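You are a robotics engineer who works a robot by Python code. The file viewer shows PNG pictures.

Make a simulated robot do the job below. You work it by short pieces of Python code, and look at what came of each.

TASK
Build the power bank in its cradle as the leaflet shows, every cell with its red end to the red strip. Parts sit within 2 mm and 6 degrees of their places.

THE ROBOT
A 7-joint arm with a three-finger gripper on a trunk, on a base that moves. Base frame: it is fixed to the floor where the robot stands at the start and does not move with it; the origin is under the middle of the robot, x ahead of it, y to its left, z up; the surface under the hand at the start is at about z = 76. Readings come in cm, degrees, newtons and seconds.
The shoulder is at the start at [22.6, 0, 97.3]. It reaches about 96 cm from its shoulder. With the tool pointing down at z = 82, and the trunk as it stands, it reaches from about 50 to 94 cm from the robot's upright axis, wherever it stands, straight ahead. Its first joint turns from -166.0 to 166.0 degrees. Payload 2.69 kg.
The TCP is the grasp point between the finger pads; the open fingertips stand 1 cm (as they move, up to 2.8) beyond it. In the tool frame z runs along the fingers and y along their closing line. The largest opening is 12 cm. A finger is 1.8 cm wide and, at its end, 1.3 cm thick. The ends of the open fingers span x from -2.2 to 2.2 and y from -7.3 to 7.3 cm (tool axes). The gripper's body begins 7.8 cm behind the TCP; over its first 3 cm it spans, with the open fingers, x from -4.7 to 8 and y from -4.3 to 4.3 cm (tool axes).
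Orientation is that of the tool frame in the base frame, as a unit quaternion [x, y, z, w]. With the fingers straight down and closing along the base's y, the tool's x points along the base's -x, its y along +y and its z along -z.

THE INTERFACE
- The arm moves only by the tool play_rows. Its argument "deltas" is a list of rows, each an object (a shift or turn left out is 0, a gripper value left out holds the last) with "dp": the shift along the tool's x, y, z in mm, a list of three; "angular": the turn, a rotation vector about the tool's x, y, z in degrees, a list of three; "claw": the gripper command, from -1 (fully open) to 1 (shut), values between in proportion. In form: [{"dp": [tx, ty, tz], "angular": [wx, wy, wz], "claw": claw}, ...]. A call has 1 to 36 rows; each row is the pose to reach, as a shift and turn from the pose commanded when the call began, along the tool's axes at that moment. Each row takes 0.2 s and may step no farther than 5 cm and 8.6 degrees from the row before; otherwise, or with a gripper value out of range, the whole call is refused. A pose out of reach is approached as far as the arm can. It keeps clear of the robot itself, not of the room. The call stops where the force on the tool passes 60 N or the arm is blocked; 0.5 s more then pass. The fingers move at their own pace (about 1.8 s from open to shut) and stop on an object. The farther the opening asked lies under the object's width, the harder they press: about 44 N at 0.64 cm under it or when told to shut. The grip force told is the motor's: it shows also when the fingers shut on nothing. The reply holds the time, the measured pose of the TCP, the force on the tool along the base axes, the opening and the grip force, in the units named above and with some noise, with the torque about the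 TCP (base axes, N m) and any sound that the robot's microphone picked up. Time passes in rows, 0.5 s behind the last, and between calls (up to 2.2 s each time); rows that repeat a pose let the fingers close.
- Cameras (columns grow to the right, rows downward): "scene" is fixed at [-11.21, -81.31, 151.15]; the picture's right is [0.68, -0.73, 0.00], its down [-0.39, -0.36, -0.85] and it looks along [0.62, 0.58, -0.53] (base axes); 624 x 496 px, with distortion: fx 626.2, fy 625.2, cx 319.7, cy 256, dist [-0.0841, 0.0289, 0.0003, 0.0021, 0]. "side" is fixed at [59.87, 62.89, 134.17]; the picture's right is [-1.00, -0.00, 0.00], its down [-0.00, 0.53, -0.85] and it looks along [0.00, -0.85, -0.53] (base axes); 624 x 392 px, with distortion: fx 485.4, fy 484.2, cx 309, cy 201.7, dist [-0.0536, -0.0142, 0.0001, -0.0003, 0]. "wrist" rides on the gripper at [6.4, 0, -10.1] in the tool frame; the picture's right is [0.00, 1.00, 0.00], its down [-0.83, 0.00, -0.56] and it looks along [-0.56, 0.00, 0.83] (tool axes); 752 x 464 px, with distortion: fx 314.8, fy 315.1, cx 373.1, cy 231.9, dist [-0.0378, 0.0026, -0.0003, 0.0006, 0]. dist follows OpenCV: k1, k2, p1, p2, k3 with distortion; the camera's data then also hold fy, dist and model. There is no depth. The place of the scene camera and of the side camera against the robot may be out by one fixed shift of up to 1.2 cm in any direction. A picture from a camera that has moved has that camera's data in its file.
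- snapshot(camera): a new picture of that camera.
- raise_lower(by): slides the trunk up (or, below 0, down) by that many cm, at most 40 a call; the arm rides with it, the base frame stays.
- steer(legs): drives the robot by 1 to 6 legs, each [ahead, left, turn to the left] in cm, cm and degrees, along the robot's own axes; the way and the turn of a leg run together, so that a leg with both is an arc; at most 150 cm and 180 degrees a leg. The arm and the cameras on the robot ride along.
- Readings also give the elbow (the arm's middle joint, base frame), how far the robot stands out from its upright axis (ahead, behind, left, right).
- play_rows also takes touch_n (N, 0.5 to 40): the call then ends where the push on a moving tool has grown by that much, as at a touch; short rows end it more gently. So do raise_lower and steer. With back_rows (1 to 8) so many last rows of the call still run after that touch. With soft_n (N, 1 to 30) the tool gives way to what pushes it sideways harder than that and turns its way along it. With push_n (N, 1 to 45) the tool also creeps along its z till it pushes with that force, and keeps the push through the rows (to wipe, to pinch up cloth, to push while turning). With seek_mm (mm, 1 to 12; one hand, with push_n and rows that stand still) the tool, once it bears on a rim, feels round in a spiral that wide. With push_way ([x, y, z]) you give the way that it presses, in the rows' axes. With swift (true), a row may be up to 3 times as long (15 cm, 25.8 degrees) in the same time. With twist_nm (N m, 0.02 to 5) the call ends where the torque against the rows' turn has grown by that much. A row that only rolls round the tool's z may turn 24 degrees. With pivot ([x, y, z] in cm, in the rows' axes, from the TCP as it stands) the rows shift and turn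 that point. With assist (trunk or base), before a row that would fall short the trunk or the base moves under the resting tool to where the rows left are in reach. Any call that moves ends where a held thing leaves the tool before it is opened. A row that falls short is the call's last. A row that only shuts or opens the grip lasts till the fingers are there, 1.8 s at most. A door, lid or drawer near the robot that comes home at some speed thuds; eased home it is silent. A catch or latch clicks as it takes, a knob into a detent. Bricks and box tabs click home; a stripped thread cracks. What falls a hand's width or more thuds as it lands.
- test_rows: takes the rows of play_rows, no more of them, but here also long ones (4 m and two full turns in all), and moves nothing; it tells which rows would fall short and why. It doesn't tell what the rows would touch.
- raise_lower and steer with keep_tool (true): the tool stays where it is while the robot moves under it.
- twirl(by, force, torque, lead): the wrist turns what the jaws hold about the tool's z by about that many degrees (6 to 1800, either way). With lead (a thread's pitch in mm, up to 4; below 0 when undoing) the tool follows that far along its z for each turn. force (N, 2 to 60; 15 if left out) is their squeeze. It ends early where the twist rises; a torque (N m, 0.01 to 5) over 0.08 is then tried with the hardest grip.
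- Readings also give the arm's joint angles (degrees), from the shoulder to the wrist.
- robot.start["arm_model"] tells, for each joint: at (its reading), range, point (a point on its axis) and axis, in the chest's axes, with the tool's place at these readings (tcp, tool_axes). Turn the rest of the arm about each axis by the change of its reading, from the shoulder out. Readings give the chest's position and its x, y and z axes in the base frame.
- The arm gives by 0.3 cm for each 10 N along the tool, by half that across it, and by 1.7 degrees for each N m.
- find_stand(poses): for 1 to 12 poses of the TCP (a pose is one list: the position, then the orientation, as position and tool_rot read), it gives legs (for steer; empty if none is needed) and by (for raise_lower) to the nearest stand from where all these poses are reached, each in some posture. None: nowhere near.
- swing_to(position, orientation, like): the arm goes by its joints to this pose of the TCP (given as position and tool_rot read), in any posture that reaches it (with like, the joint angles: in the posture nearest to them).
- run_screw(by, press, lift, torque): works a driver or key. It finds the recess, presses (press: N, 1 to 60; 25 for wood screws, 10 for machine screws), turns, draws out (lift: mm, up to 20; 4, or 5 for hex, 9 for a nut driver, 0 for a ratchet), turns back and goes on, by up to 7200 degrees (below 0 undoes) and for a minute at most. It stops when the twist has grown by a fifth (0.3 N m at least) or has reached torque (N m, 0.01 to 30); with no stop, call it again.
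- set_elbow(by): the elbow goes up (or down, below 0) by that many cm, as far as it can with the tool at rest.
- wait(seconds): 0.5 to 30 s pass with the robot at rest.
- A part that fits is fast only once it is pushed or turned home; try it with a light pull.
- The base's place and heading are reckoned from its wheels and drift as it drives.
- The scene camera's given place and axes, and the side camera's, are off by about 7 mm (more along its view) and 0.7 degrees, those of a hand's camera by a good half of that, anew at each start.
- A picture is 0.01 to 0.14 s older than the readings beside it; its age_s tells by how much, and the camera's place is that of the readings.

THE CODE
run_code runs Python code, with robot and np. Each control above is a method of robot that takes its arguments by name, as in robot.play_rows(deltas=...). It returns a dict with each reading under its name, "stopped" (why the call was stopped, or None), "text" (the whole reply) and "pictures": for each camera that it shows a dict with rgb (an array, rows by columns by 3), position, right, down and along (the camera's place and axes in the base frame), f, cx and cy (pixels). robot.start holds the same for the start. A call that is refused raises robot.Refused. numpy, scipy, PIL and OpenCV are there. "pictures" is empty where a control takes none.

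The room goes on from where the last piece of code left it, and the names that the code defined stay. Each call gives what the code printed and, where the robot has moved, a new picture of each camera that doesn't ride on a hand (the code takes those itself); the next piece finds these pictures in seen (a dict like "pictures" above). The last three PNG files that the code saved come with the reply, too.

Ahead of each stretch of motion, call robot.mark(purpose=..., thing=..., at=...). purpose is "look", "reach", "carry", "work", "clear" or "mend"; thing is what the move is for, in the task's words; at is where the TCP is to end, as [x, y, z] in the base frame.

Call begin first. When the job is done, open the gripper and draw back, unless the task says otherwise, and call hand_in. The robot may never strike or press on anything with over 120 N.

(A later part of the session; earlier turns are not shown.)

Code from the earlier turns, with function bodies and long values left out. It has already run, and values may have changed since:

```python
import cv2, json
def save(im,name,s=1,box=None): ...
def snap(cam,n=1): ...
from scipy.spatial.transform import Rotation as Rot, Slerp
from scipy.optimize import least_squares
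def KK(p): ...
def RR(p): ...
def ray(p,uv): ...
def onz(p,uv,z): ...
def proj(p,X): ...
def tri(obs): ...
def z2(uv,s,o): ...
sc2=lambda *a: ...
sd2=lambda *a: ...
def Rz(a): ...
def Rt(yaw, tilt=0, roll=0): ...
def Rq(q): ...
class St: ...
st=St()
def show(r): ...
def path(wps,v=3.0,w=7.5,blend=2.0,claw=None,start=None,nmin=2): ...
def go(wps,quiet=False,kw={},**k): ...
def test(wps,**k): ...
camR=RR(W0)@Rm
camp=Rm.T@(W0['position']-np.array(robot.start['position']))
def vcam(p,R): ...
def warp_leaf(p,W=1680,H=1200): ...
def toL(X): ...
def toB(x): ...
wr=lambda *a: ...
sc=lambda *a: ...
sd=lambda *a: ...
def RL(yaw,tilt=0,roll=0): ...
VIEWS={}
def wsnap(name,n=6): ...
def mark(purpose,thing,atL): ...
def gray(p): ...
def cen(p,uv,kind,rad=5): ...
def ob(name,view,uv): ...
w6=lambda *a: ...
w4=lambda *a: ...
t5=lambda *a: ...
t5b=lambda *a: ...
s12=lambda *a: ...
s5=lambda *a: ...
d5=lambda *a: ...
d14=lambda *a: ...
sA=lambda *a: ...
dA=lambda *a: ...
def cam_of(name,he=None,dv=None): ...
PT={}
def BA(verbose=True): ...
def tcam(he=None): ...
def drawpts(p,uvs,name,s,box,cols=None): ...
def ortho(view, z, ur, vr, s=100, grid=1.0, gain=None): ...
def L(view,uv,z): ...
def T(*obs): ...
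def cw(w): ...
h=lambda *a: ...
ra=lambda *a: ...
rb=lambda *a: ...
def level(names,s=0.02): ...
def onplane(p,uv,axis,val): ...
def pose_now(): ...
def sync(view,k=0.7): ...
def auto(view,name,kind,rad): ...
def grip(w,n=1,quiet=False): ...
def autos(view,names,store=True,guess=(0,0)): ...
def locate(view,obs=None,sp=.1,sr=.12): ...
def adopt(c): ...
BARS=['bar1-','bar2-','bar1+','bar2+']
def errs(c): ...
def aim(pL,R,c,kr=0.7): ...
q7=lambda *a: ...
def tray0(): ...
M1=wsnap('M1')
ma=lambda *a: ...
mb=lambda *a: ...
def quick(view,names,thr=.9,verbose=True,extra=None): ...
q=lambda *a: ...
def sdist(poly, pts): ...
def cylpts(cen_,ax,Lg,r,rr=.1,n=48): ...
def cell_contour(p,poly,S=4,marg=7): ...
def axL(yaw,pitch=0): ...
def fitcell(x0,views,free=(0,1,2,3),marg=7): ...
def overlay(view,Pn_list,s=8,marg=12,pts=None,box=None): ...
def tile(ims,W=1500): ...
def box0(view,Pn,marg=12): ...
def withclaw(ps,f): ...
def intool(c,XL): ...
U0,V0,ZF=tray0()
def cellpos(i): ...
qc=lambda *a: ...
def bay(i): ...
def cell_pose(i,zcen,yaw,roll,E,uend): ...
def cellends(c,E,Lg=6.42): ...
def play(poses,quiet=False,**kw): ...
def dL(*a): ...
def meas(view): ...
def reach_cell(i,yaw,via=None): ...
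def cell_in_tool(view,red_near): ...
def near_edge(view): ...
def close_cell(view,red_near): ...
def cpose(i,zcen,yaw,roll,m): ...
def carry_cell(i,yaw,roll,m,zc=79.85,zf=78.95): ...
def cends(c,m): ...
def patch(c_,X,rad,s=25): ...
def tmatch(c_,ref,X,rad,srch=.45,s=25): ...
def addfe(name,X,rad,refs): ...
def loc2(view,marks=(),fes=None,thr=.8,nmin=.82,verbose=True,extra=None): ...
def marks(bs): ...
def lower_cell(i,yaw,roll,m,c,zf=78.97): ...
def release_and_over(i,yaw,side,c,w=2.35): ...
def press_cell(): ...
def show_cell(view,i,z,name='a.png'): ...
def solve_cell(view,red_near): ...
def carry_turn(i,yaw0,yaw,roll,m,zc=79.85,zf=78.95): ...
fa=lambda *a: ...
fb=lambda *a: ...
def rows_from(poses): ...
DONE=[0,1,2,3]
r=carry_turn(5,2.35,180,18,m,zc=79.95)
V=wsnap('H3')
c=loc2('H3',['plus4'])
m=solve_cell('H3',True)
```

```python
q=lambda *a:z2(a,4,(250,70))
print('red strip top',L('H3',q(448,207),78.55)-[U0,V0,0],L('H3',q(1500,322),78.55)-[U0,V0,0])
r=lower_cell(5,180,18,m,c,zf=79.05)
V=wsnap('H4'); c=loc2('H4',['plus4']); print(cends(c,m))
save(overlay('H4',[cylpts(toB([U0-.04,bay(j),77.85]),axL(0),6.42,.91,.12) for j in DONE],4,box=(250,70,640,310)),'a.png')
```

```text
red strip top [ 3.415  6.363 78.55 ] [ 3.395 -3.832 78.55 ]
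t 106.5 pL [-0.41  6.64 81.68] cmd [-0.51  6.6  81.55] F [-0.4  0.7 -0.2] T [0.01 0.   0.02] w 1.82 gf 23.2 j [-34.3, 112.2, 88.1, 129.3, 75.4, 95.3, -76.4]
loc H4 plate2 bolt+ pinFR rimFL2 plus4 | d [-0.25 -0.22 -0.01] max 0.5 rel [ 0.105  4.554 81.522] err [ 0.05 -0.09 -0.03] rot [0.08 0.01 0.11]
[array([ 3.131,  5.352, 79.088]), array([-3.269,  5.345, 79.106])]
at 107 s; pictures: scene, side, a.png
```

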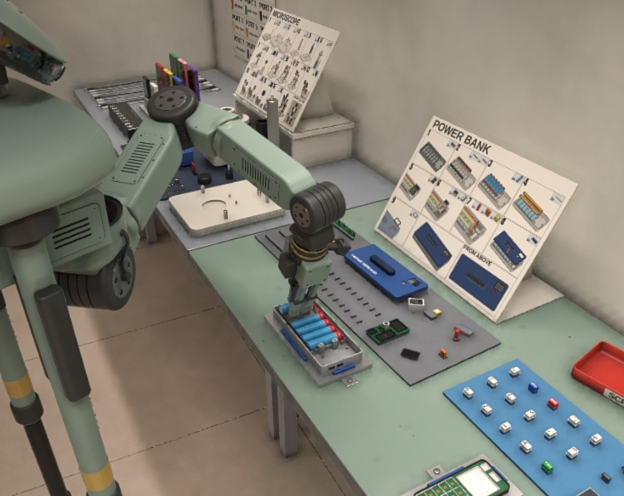

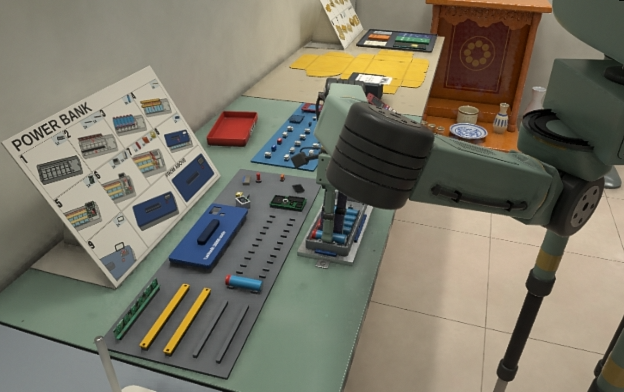

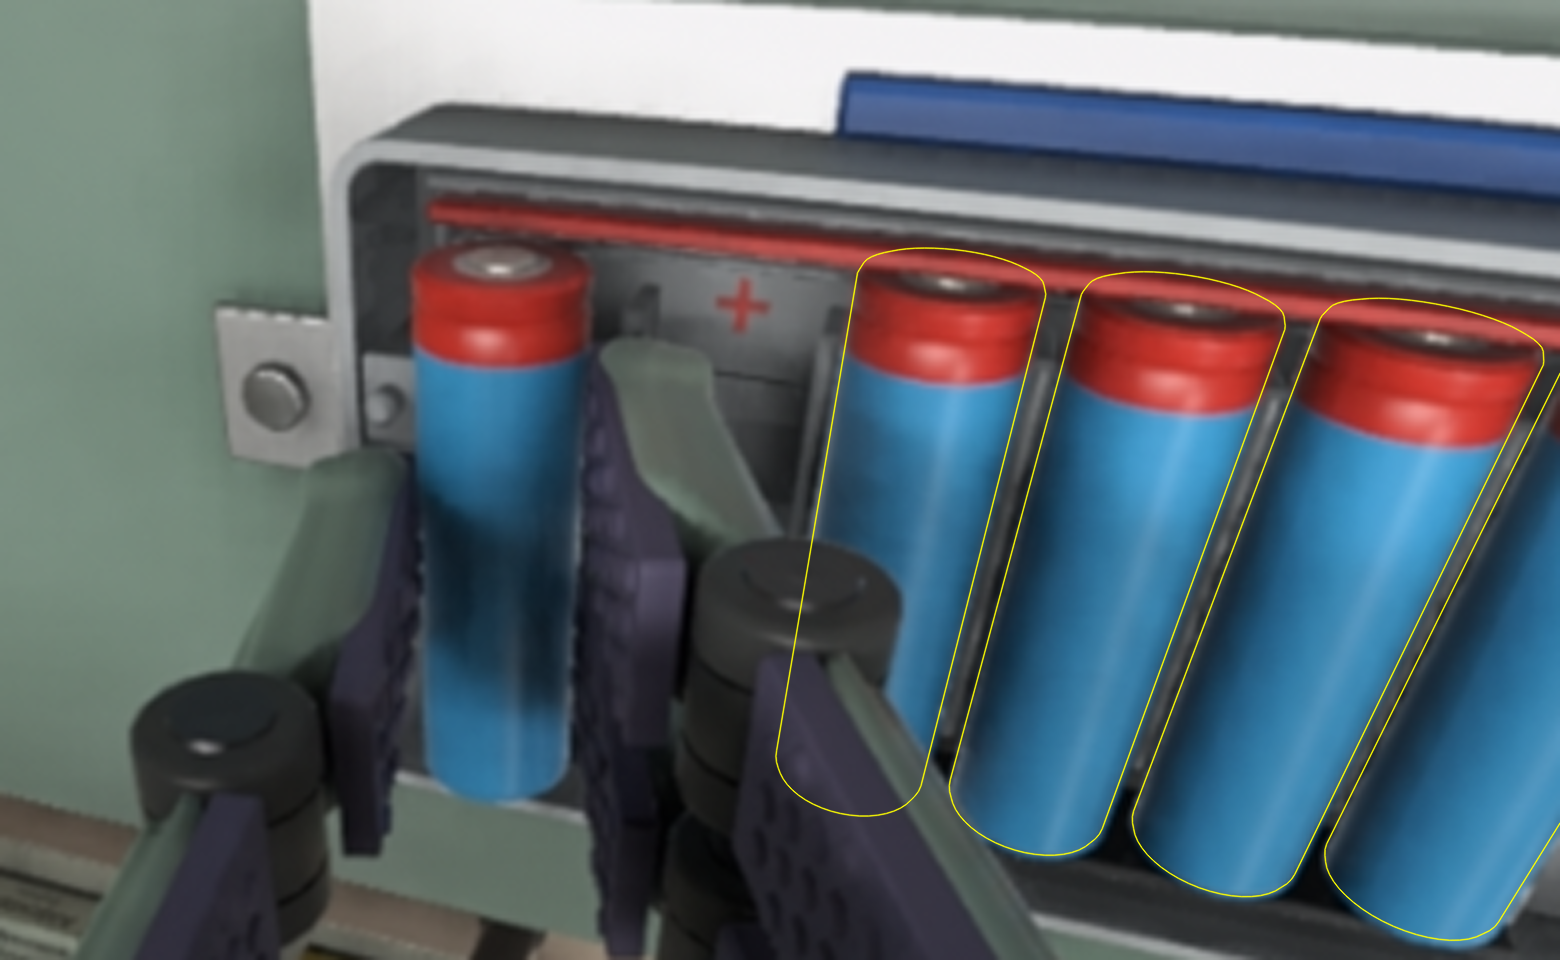

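```python
def release_and_over(i,yaw,side,c,w=2.35,w2=2.35):
    mark('clear','cell',toL(st.p)); e_=c['tp']-st.p
    play([(st.p,st.R,cw(w))],quiet=True)
    off=side*(w2/2+.65); top=toB([U0,bay(i)+off,83.05])-e_*.7
    mark('work','cell',[U0,bay(i)+off,81.9])
    ps=path([(st.p-st.R[:,2]*1.15,st.R),(top,RL(yaw))],v=.9,w=7,blend=.3)
    return play(withclaw(ps,lambda k,p:cw(w2) if k>=2 else None))
r=release_and_over(5,180,-1,c,w2=1.4)
V=wsnap('H5'); c=loc2('H5',[]); show_cell('H5',5,78.6)
```

```text
t 108.9 pL [-0.63  6.16 83.2 ] cmd [-0.6   6.04 83.07] F [-0.1  0.5  0.8] T [-0.02 -0.05 -0.01] w 1.44 gf 0.0 j [-46.0, 104.6, 79.3, 130.8, 72.2, 88.2, -68.7]
loc H5 plate1 plate2 bolt+ pinPCB2 bossN2 pinFL pinFR rimNR rimFR bossF rimFR2 rimNR2 | d [-0.24 -0.13 -0.03] max 0.7 rel [ 0.016  3.984 83.043] err [ 0.05 -0.11 -0.03] rot [-0.01 -0.13 -0.06]
at 109 s; pictures: scene, side, a.png
```

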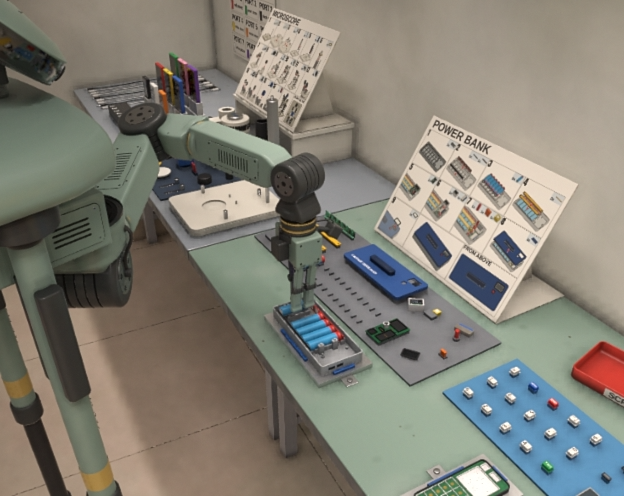

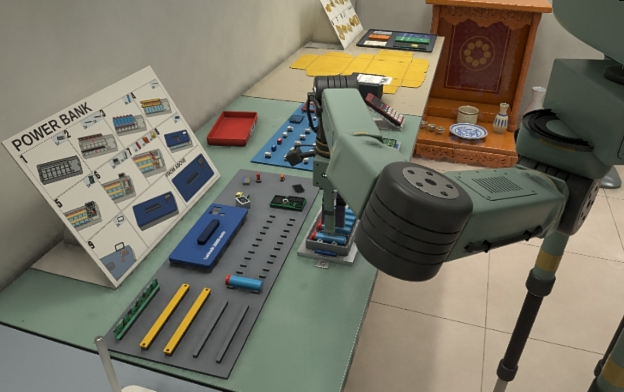

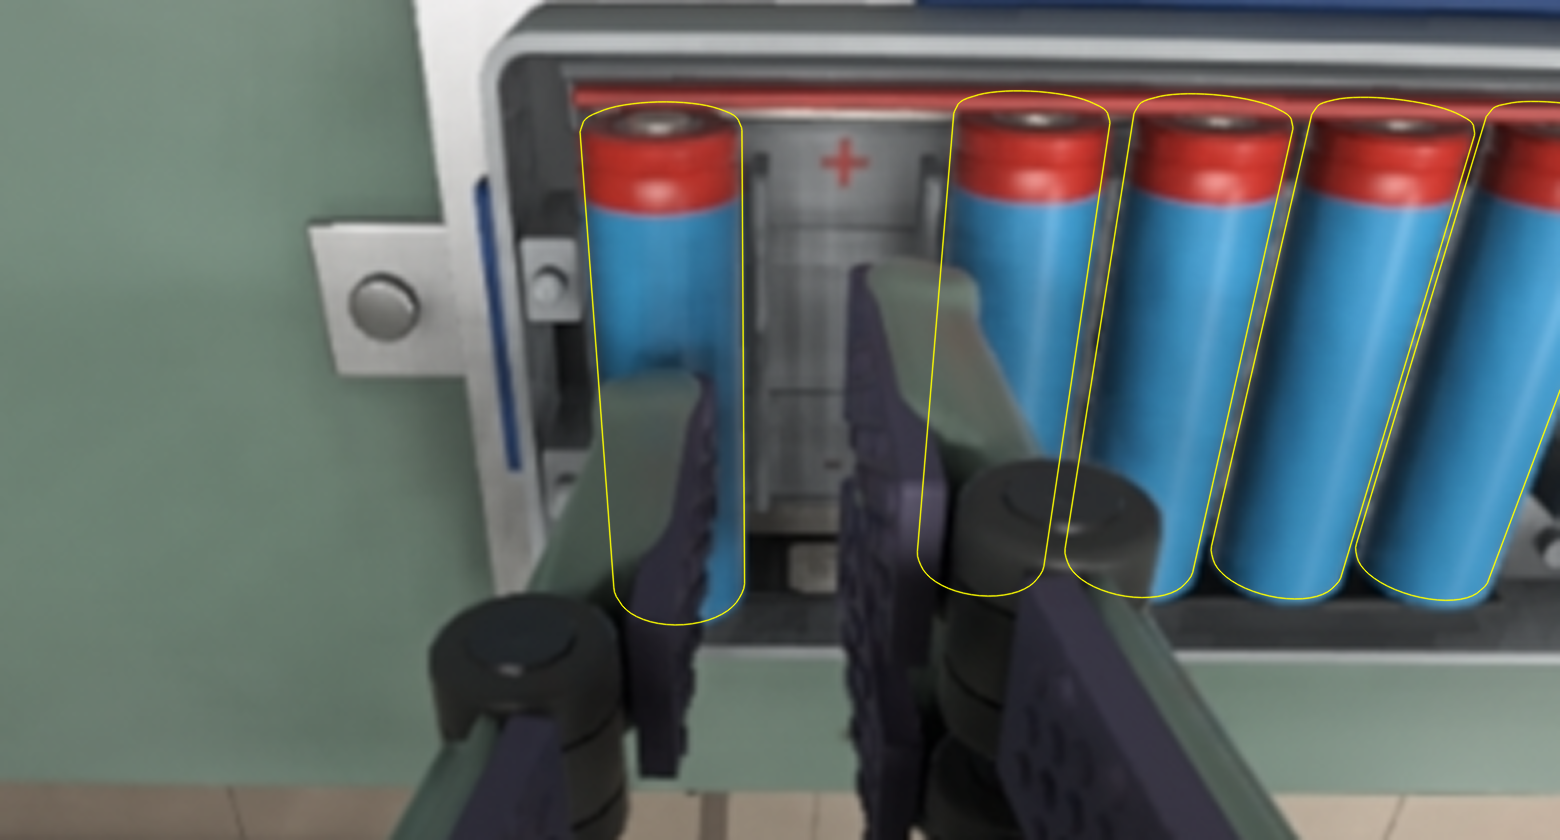

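```python
r=press_cell()
V=wsnap('H6'); c=loc2('H6',['plus4']); DONE=[0,1,2,3,5]; show_cell('H6',5,77.85,'b.png')
assert 'snap' in r['text']
r=reach_cell(5,180); V=wsnap('I1'); print(solve_cell('I1',True),cell_in_tool('I1',True),toL(meas('I1'))); save(V,'a.png',4,(310,110,440,290))
```

```text
t 110.8 pL [-0.66  6.09 81.93] cmd [-0.6   6.04 81.59] F [-0.6  1.3  6.8] T [0.13 0.03 0.03] w 1.44 gf 0.1 j [-45.7, 104.0, 81.2, 131.2, 73.9, 87.4, -69.1]
   > heard: snap
loc H6 plate2 bolt+ pinPCB2 bossF2 bossN2 pinFL pinFR rimNR bossF rimNR2 plus4 | d [-0.2  -0.14 -0.02] max 0.6 rel [ 0.037  4.046 81.854] err [ 0.07 -0.04  0.26] rot [ 0.21 -0.2   0.06]
t 114.5 pL [10.56 22.11 79.85] cmd [10.52 22.1  79.7 ] F [-0.1  0.1 -0.1] T [ 0.    0.02 -0.04] w 3.04 gf 0.1 j [-52.7, 98.6, 86.9, 107.0, 80.9, 90.5, -39.9]
[-0.116 -0.061  2.597] {'y': np.float64(-0.060821964138217), 'yaw': np.float64(0.18434423493880636), 'rb': array([374.   , 160.072]), 'fe': array([373.   , 268.665])} [10.699 22.154 79.83 ]
at 114 s; pictures: scene, side, b.png, a.png
```

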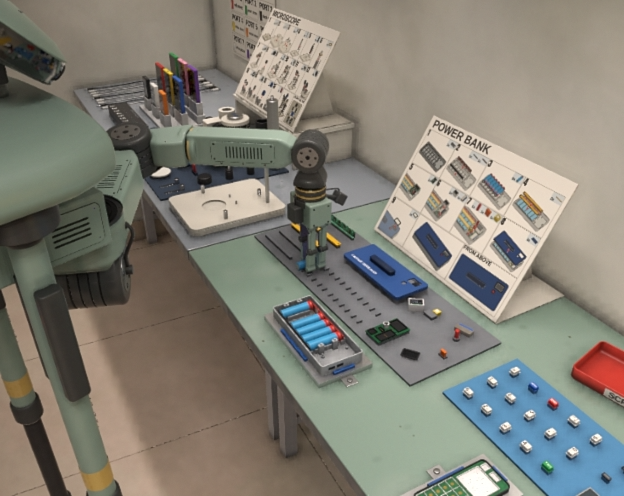

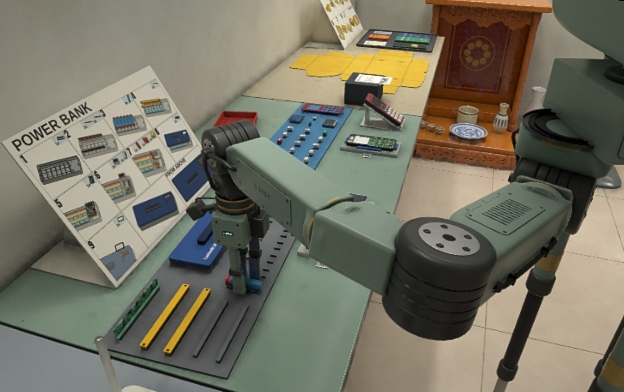

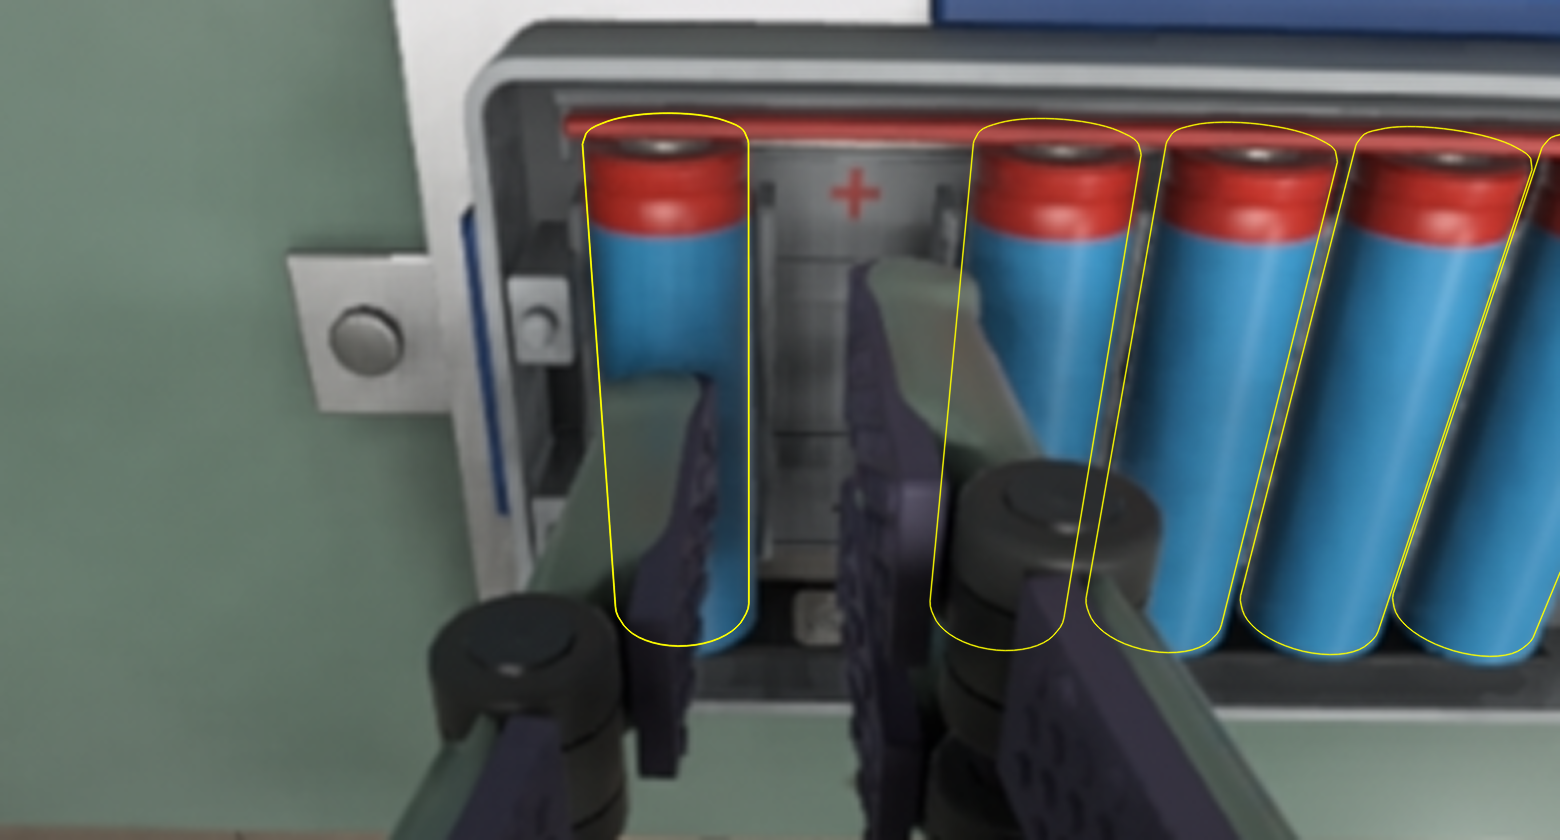

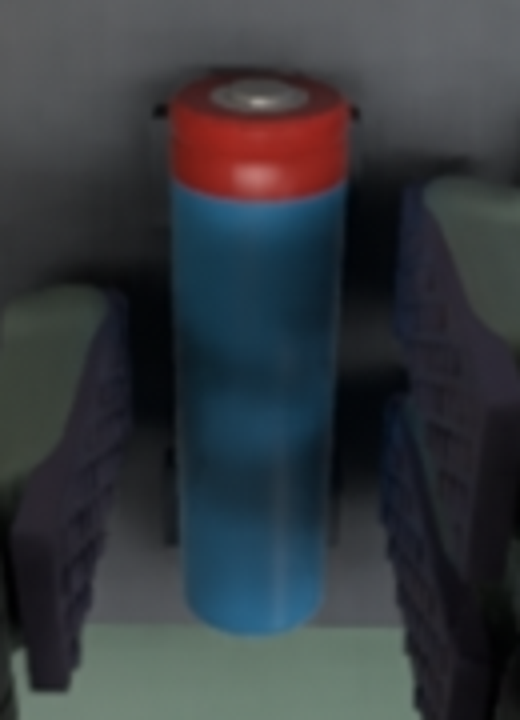

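```python
r=close_cell('I1',True); V=wsnap('I2'); m=solve_cell('I2',True); print(m); assert 1.7<r['gripper_width']<1.95
r=carry_cell(4,180,0,m,zc=80.1,zf=79.37)
V=wsnap('I3'); c=loc2('I3',[]); m=solve_cell('I3',True); print(m,cends(c,m),bay(4)-V0)
r=lower_cell(4,180,0,m,c,zf=81.97-m[2])
V=wsnap('I4'); c=loc2('I4',[]); print(cends(c,m)); show_cell('I4',4,79.37)
```

```text
t 115.8 pL [10.55 22.15 79.85] cmd [10.52 22.1  79.7 ] F [-0.3  0.9  1. ] T [ 0.    0.03 -0.02] w 1.84 gf 23.9 j [-52.7, 98.6, 86.9, 107.0, 80.9, 90.6, -39.9]
   > mean force: [-0.15, 0.4, -0.02]
[-0.117 -0.008  2.607]
t 119.4 pL [-0.4   5.28 82.79] cmd [-0.49  5.18 82.71] F [ 0.2  0.1 -1.6] T [ 0.06  0.01 -0.04] w 1.84 gf 23.6 j [-44.6, 104.3, 80.3, 130.5, 72.8, 87.7, -69.8]
loc I3 plate2 spot bolt+ pinPCB2 bossF2 bossN2 pinNL pinFL pinFR rimNR rimFR bossF rimFR2 rimNR2 rimFL2 | d [-0.23 -0.16  0.03] max 0.7 rel [ 0.164  3.214 82.687] err [ 0.09 -0.01 -0.02] rot [-0.17 -0.05 -0.04]
[-0.116 -0.033  2.612] [array([ 3.25 ,  3.204, 80.078]), array([-3.15 ,  3.208, 80.072])] 3.2249999999999996
t 120.5 pL [-0.56  5.29 82.13] cmd [-0.55  5.18 81.98] F [-0.1  0.7 -1.3] T [ 0.02 -0.03 -0.02] w 1.84 gf 22.7 j [-44.0, 104.3, 81.5, 130.8, 73.6, 87.4, -70.3]
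loc I4 plate2 spot bolt+ pinPCB2 bossF2 bossN2 pinNL pinFL pinFR rimNR bossF rimNR2 rimFL2 | d [-0.24 -0.11  0.04] max 0.7 rel [ 0.093  3.148 82.013] err [ 0.08 -0.08  0.03] rot [ 0.4   0.19 -0.04]
[array([ 3.166,  3.172, 79.388]), array([-3.234,  3.173, 79.414])]
at 121 s; pictures: scene, side, a.png
```

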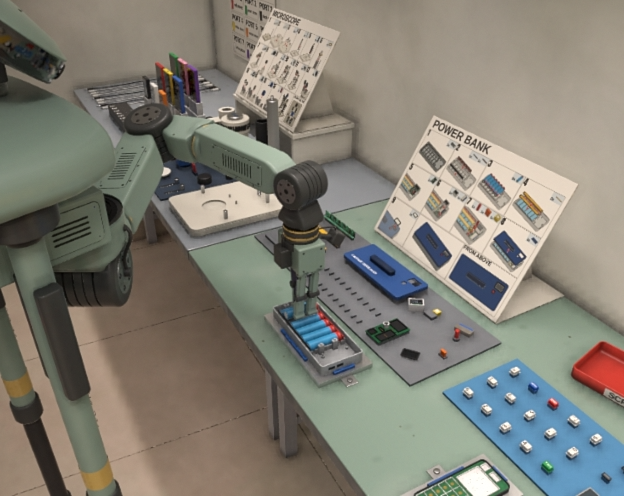

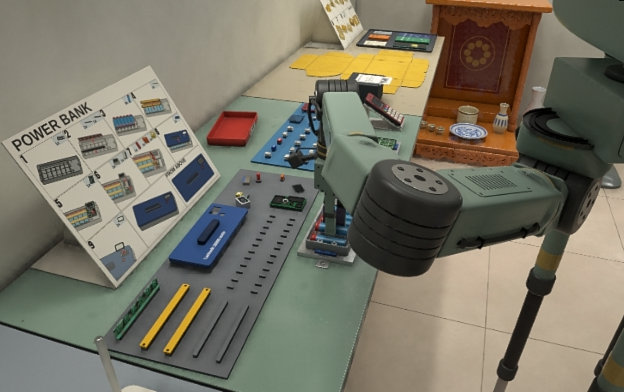

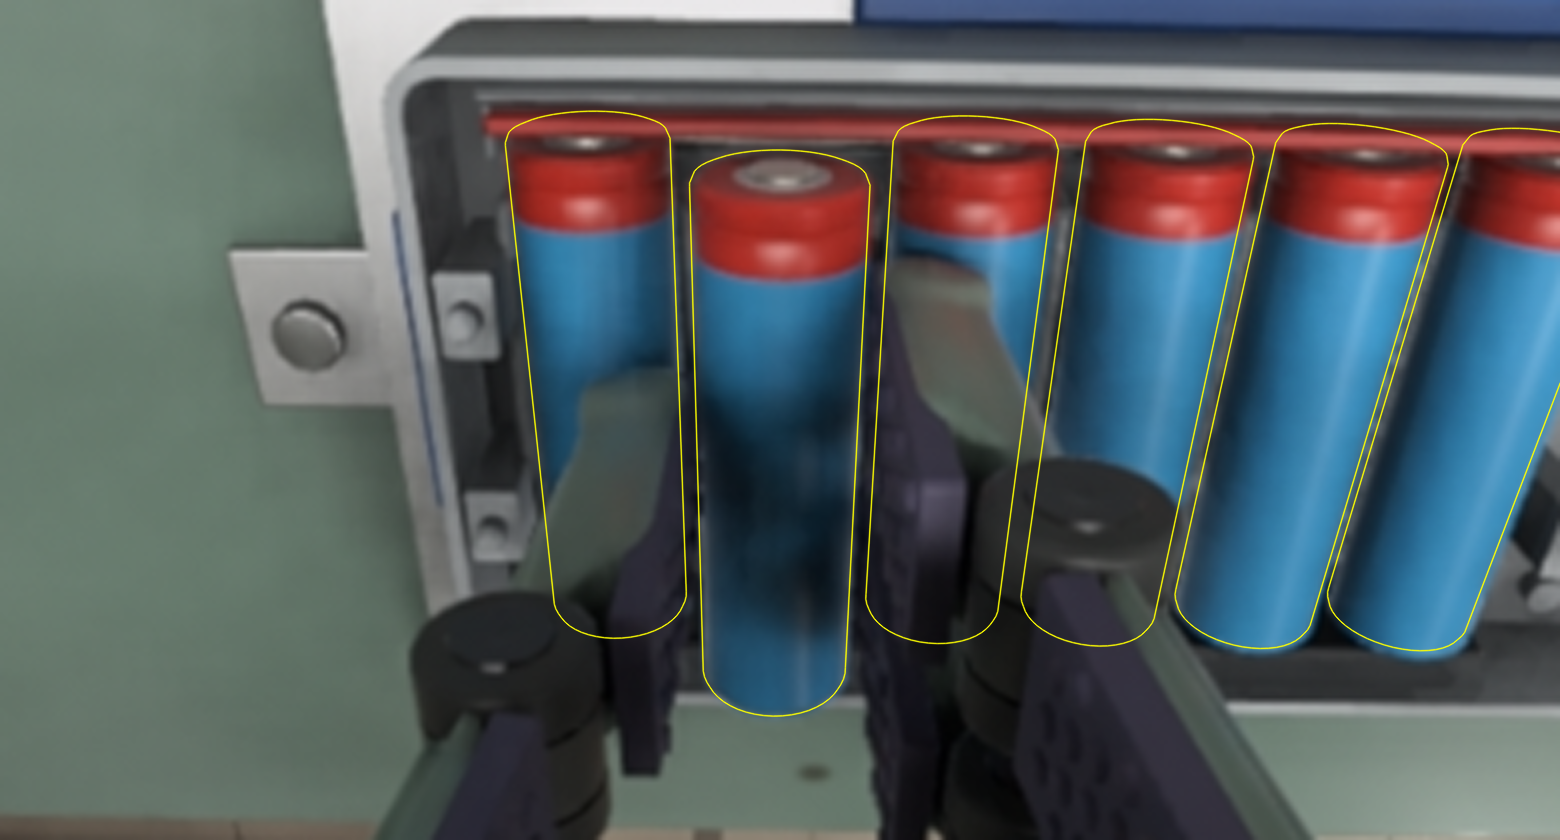

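```python
mark('clear','cell',toL(st.p)); e_=c['tp']-st.p
play([(st.p,st.R,cw(2.35))],quiet=True)
top=toB([U0,bay(4),82.95])-e_*.7
mark('work','cell',[U0,bay(4),81.8])
r=play([(st.p+[0,0,.5],st.R,None),(top,RL(180),None),(top,RL(180),cw(.4))])
V=wsnap('I5'); c=loc2('I5',[]); show_cell('I5',4,78.6)
```

```text
t 122.5 pL [-0.62  5.31 83.05] cmd [-0.62  5.23 82.93] F [-0.4  0.1  0.2] T [ 0.    0.   -0.01] w 0.47 gf 0.1 j [-44.5, 104.8, 80.1, 130.6, 72.5, 87.9, -70.0]
loc I5 plate1 plate2 bolt+ pinPCB2 bossF2 bossN2 pinNL pinFL pinFR rimNR rimFR bossF rimFR2 rimNR2 rimFL2 | d [-0.18 -0.03 -0.02] max 0.7 rel [ 0.053  3.253 82.926] err [ 0.11 -0.03 -0.  ] rot [ 0.3  -0.08 -0.03]
at 123 s; pictures: scene, side, a.png
```

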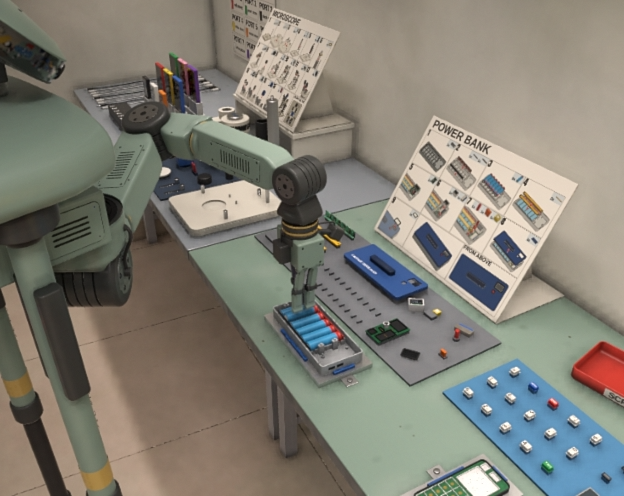

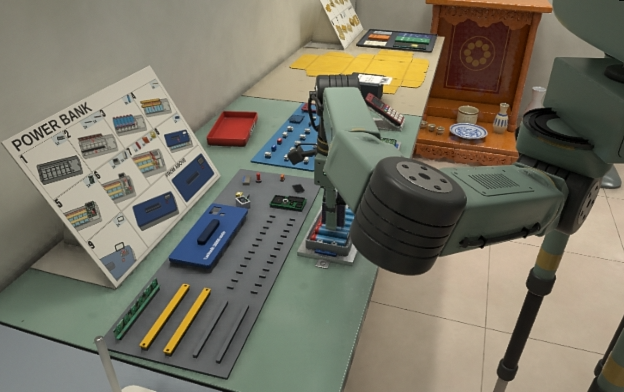

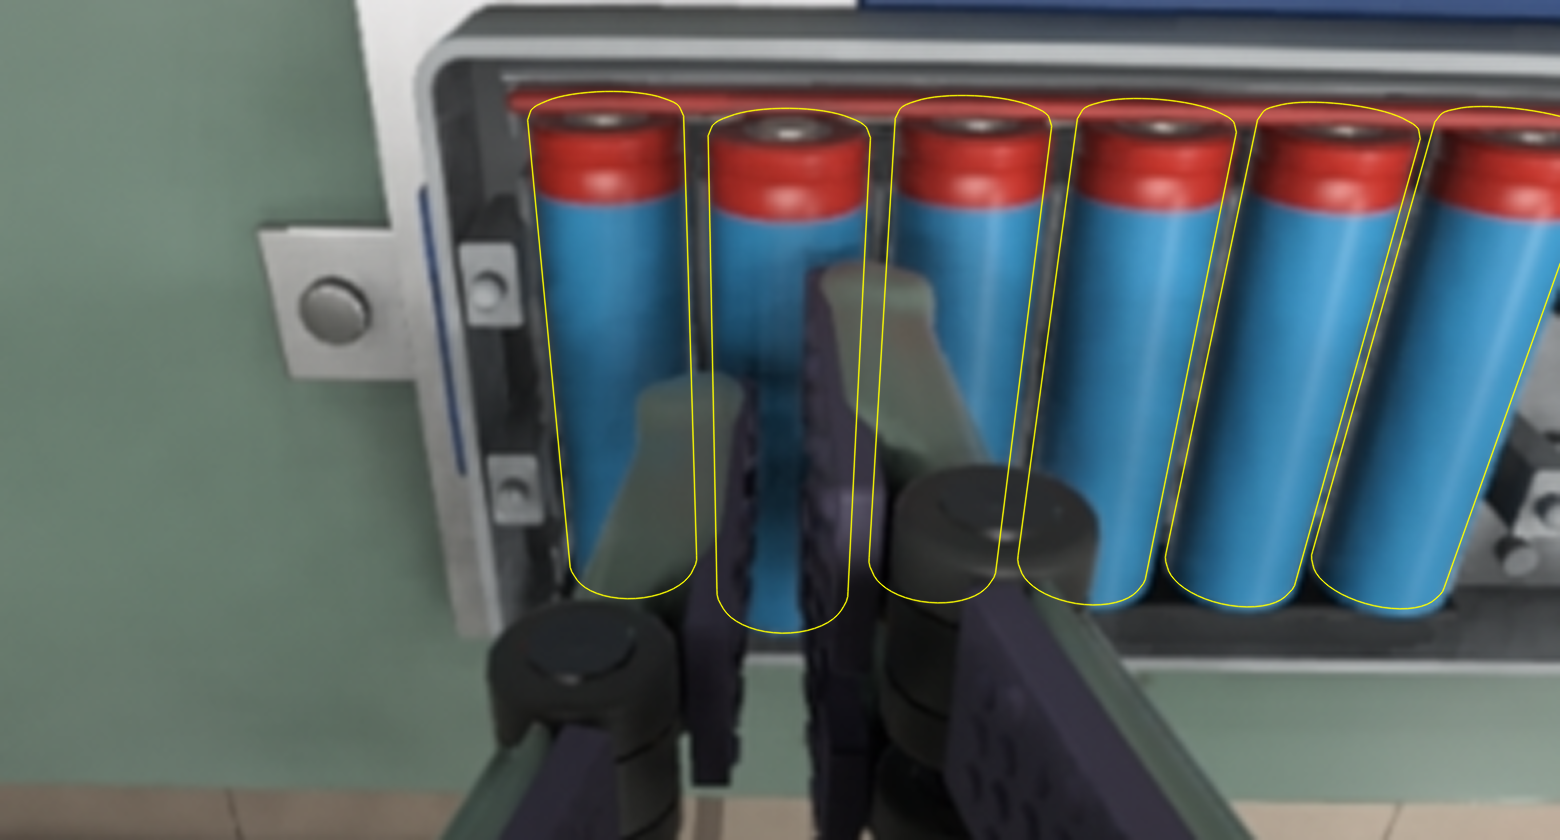

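```python
r=press_cell()
V=wsnap('I6'); c=loc2('I6',[]); DONE=[0,1,2,3,4,5]; show_cell('I6',4,77.85,'b.png')
assert 'snap' in r['text']
b1=toL((PT['bar1-']+PT['bar1+'])/2); b2=toL((PT['bar2-']+PT['bar2+'])/2); print(b1,b2)
mark('reach','yellow bar',[b1[0],b1[1],79.9]); p0=toL(st.p)
r=go([(toB([p0[0],p0[1],84]),st.R),(toB([b1[0],b1[1]-1,84]),RL(94)),(toB([b1[0],b1[1],81.2]),RL(92.3))],v=2.6,w=8,blend=1.5,claw=cw(2.5))
V=wsnap('J1'); c=quick('J1',BARS); save(V,'w.png',2)
save(tile([cv2.resize(VIEWS['C1']['rgb'][305:355,715:752],None,fx=12,fy=12,interpolation=cv2.INTER_CUBIC),cv2.resize(M1['rgb'][350:410,620:700],None,fx=12,fy=12,interpolation=cv2.INTER_CUBIC)]),'a.png')
```

```text
t 124.9 pL [-0.69  5.4  81.66] cmd [-0.62  5.23 81.45] F [-0.   0.7  4.4] T [-0.01  0.04 -0.04] w 0.0 gf 0.6 j [-44.4, 104.0, 82.0, 131.4, 74.4, 86.7, -70.5]
   > heard: snap
loc I6 plate2 bolt+ pinPCB2 bossF2 bossN2 pinNL pinFL pinFR rimNR bossF rimNR2 rimFL2 rimNL2 | d [-0.13 -0.06 -0.01] max 0.4 rel [ 0.022  3.204 81.594] err [ 0.08 -0.08  0.14] rot [ 0.09 -0.21  0.11]
[15.667 32.622 77.214] [19.662 32.779 77.209]
t 128.6 pL [15.67 32.73 81.44] cmd [15.67 32.62 81.2 ] F [0.3 0.8 1.2] T [ 0.04 -0.01  0.01] w 2.49 gf 0.1 j [-51.0, 93.7, 82.5, 87.1, 87.0, 98.0, 68.6]
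locate J1 ['bar1-', 'bar2-', 'bar1+'] d [ 0.06   0.029 -0.002] max 0.1 TCP [15.746 32.608 81.265] rel [16.316 30.658 81.265] rot [ 0.341  0.176 -0.194] cmd [15.667 32.622 81.2  ]
at 129 s; pictures: scene, side, b.png, w.png, a.png
```

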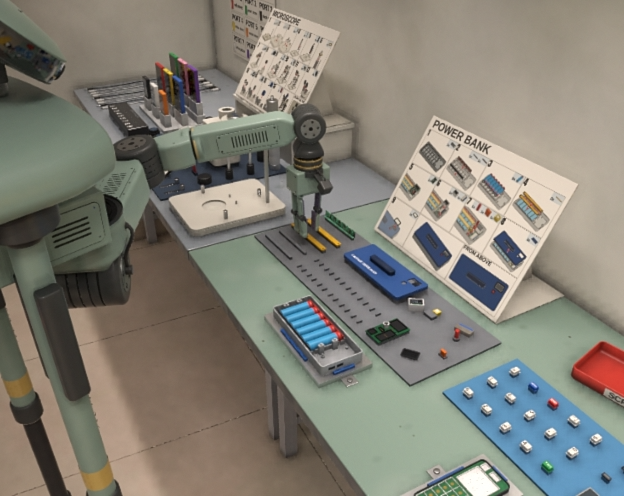

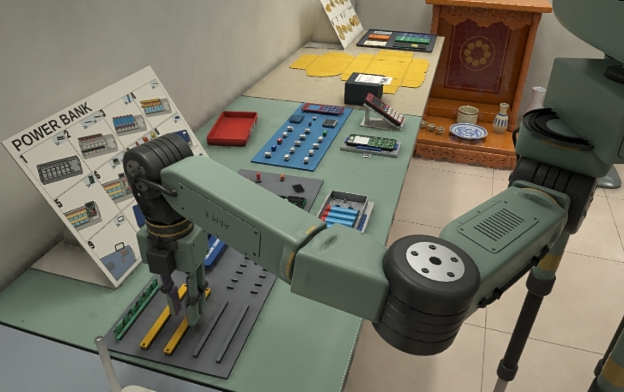

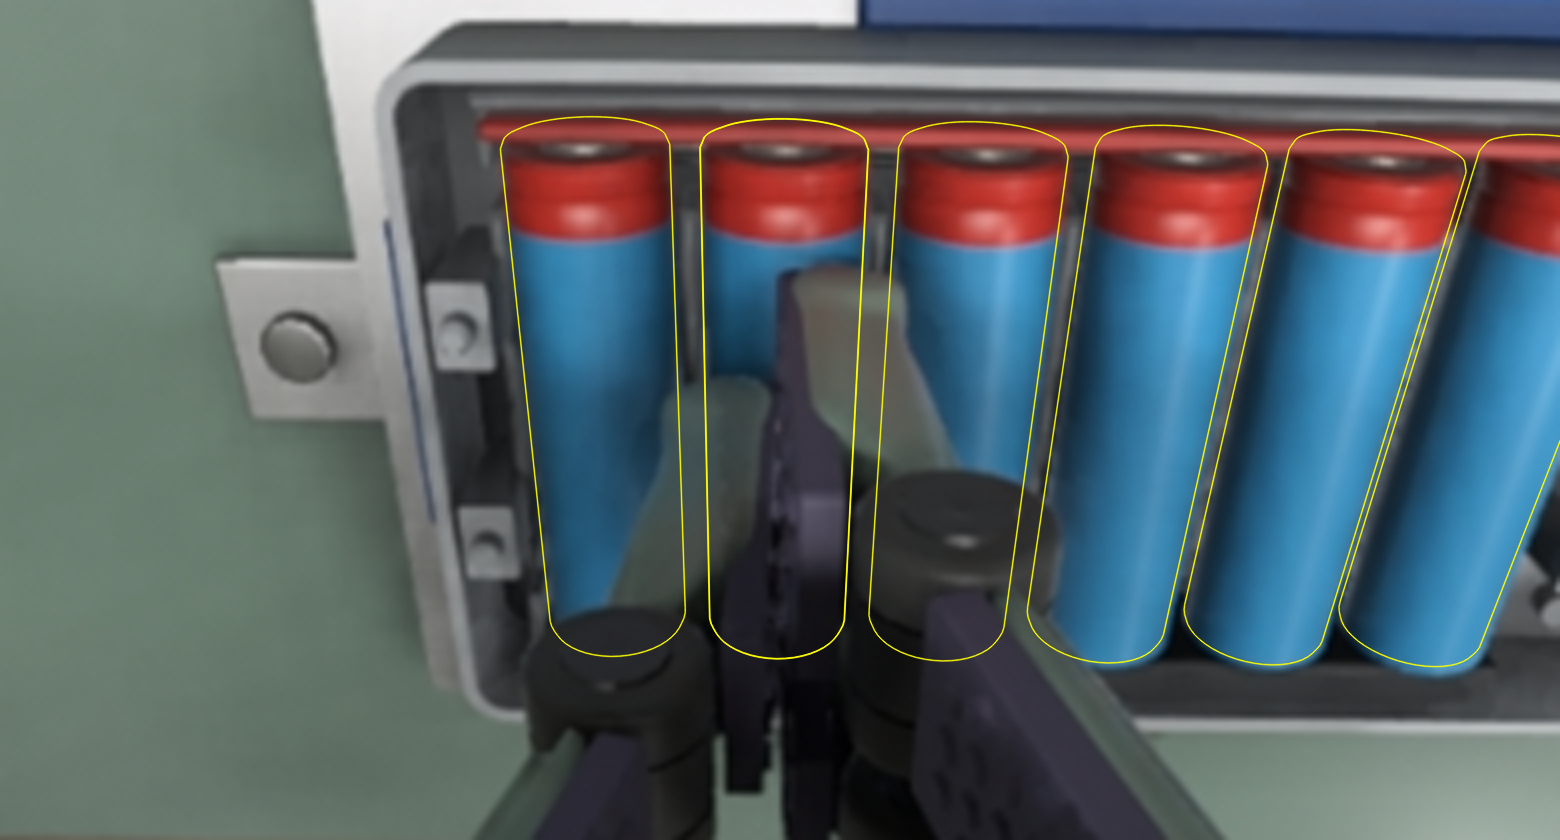

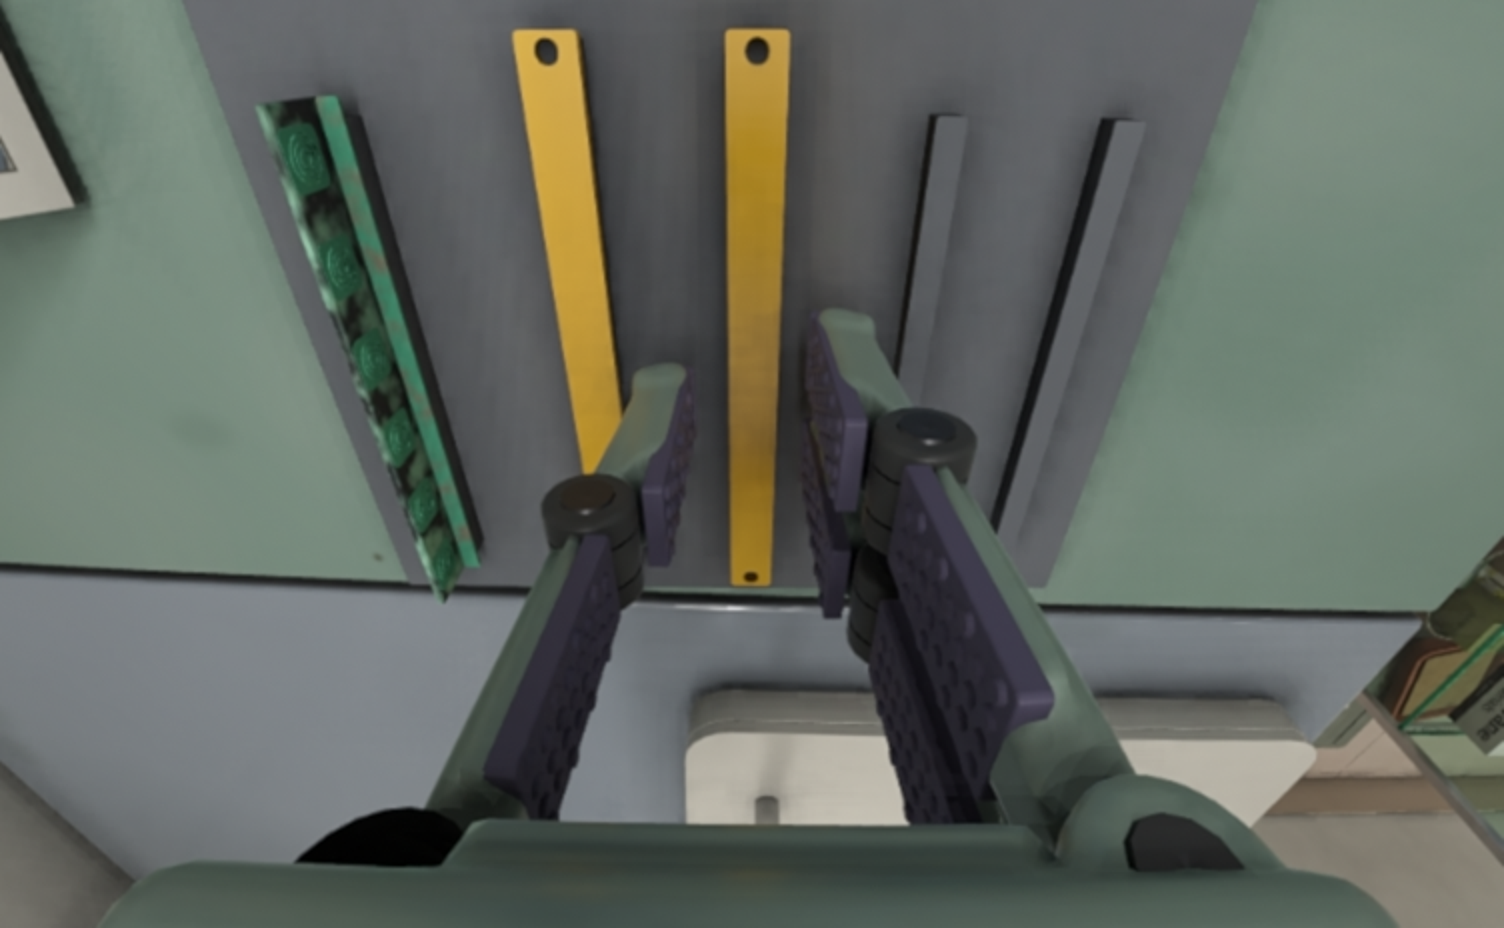

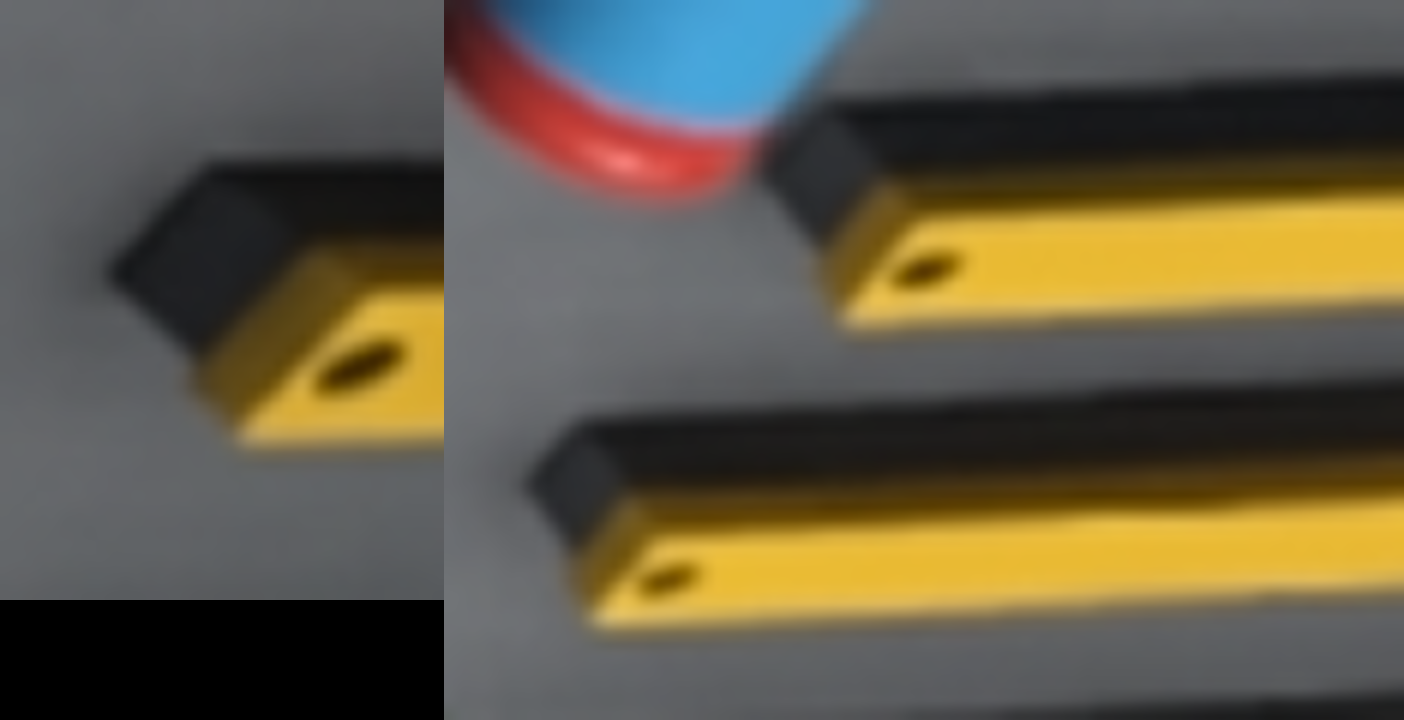

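```python
def vert(view,top_uv,bot_uv,z):
    X=onz(cam_of(view),top_uv,z); zs=np.linspace(z-2.5,z,251); e=[np.linalg.norm(proj(cam_of(view),[X[0],X[1],k])-bot_uv) for k in zs]; return z-zs[int(np.argmin(e))],min(e)
print('bar thickness',vert('C1',z2((368,292),12,(715,305)),z2((318,247),12,(715,305)),77.21),vert('M1',z2((925-444,215),12,(620,350)),z2((893-444,180),12,(620,350)),77.21))
def wsnap(name,n=6):
    p=snap('wrist',n); M=RR(p); R=M.T@camR; p['tR']=R; p['tp']=p['position']-R@camp; p['w']=st.r['gripper_width']; p['read']=np.array(st.r['position']); p['cmd']=(st.p.copy(),st.R.copy())
    VIEWS[name]=p; return p
st.p=st.p+.4*(c['tp']-st.p)
g=np.array([b1[0],b1[1],b1[2]+2.58]); P,Rg=aim(g,RL(92.27),c)
r=play(path([(P,Rg)],v=.7,claw=cw(2.0)))
V=wsnap('J2'); c=quick('J2',BARS); print([c['tR'].T@(PT[k]-c['tp']) for k in('bar1-','bar1+')])
```

```text
bar thickness (np.float64(0.29999999999999716), np.float64(0.12366111183217707)) (np.float64(0.28000000000000114), np.float64(0.2682245490487303))
t 129.7 pL [15.64 32.7  79.99] cmd [15.62 32.63 79.76] F [0.2 0.5 0.1] T [-0.04  0.01 -0.01] w 1.97 gf 0.0 j [-51.7, 92.5, 83.2, 88.0, 87.9, 96.6, 68.4]
locate J2 ['bar1-', 'bar2-', 'bar1+', 'bar2+'] d [0.044 0.092 0.011] max 0.6 TCP [15.651 32.61  79.889] rel [16.221 30.66  79.889] rot [ 0.253 -0.175 -0.332] cmd [15.62  32.631 79.755]
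[array([ 6.788, -0.037,  2.677]), array([-6.811,  0.031,  2.673])]
at 130 s; pictures: scene, side
```

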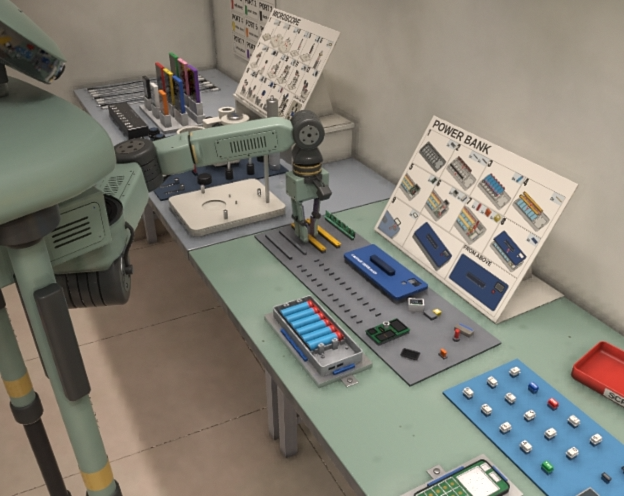

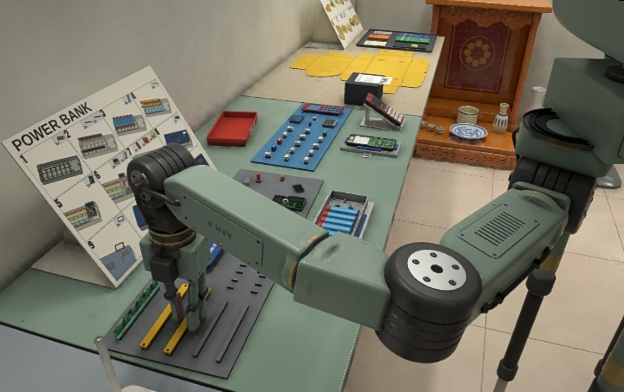

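```python
P=st.p+[0,0,-.1]
r=play([(P,st.R,None),(P,st.R,cw(.85)),(P,st.R,cw(.85))])
V=wsnap('J3'); c=quick('J3',BARS); print([c['tR'].T@(PT[k]-c['tp']) for k in('bar1-','bar1+')]); save(V,'b.png',4,(300,0,450,320))
def bar_in_tool(view):
    V=VIEWS[view]; tc=tcam(); out=[]
    for x,rad in((6.79,9),(-6.81,4.5)):
        uv=proj(tc,np.array([x,-.03,2.6]))
        im=V['rgb'].astype(float); sc_=im[...,0]-im[...,2]; yy,xx=np.mgrid[:464,:752]
        for it in range(4):
            mk=(xx-uv[0])**2+((yy-uv[1])*(1 if x>0 else 1.35))**2<=rad**2; hi=np.percentile(sc_[mk],85); w=np.clip(hi*.8-sc_[mk],0,hi*.6); uv=np.array([(xx[mk]*w).sum(),(yy[mk]*w).sum()])/w.sum()
        out.append(uv)
    s=least_squares(lambda z:np.linalg.norm(onplane(tc,out[0],2,z[0])-onplane(tc,out[1],2,z[0]))-13.59,[2.6]); z=s.x[0]
    return onplane(tc,out[0],2,z),onplane(tc,out[1],2,z)
A,B=bar_in_tool('J3'); print(A,B)
assert 1.0<r['gripper_width']<1.4
def bar_pose(side,ztop,A,B):
    a=PT['pinFR' if side>0 else 'pinNR']; b=PT['pinFL' if side>0 else 'pinNL']; a=toL(a); b=toL(b)
    yw=np.degrees(np.arctan2(-(b[0]-a[0]),b[1]-a[1]))+np.degrees(np.arctan2(A[1]-B[1],A[0]-B[0]))
    R=RL(90+yw); mid=(a+b)/2; mid[2]=ztop; return toB(mid)-R@((A+B)/2),R
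P,Rb=bar_pose(1,80.1,A,B); p0=toL(st.p)
mark('carry','yellow bar',toL(P)-[0,0,.85])
r=go([(toB(p0+[0,0,4.2]),st.R),(P+dL(.3,2,1.6),Rb),(P,Rb)],v=2.4,blend=1.5)
V=wsnap('J4'); A,B=bar_in_tool('J4'); print(A,B); save(V,'w.png',2)
```

```text
t 130.9 pL [15.51 32.7  79.86] cmd [15.62 32.63 79.66] F [1.1 1.  0. ] T [ 0.03 -0.    0.01] w 1.21 gf 18.5 j [-51.6, 92.4, 83.3, 87.9, 87.8, 96.6, 68.2]
   > mean force: [-0.01, 0.02, 0.15]
locate J3 ['bar1-', 'bar2-', 'bar1+'] d [-0.024  0.042  0.003] max 0.5 TCP [15.64  32.621 79.768] rel [16.21  30.671 79.768] rot [ 0.033 -0.022 -0.199] cmd [15.62  32.631 79.655]
[array([ 6.79 , -0.039,  2.581]), array([-6.809, -0.002,  2.526])]
[ 6.781 -0.057  2.515] [-6.809  0.012  2.515]
t 134.9 pL [ 0.7   2.01 82.52] cmd [ 0.79  1.91 82.62] F [0.1 0.4 0.9] T [-0.03 -0.02  0.  ] w 1.21 gf 18.0 j [-37.3, 102.4, 80.3, 127.5, 74.3, 90.3, 15.9]
[ 6.789 -0.045  2.519] [-6.801  0.     2.519]
at 135 s; pictures: scene, side, b.png, w.png
```

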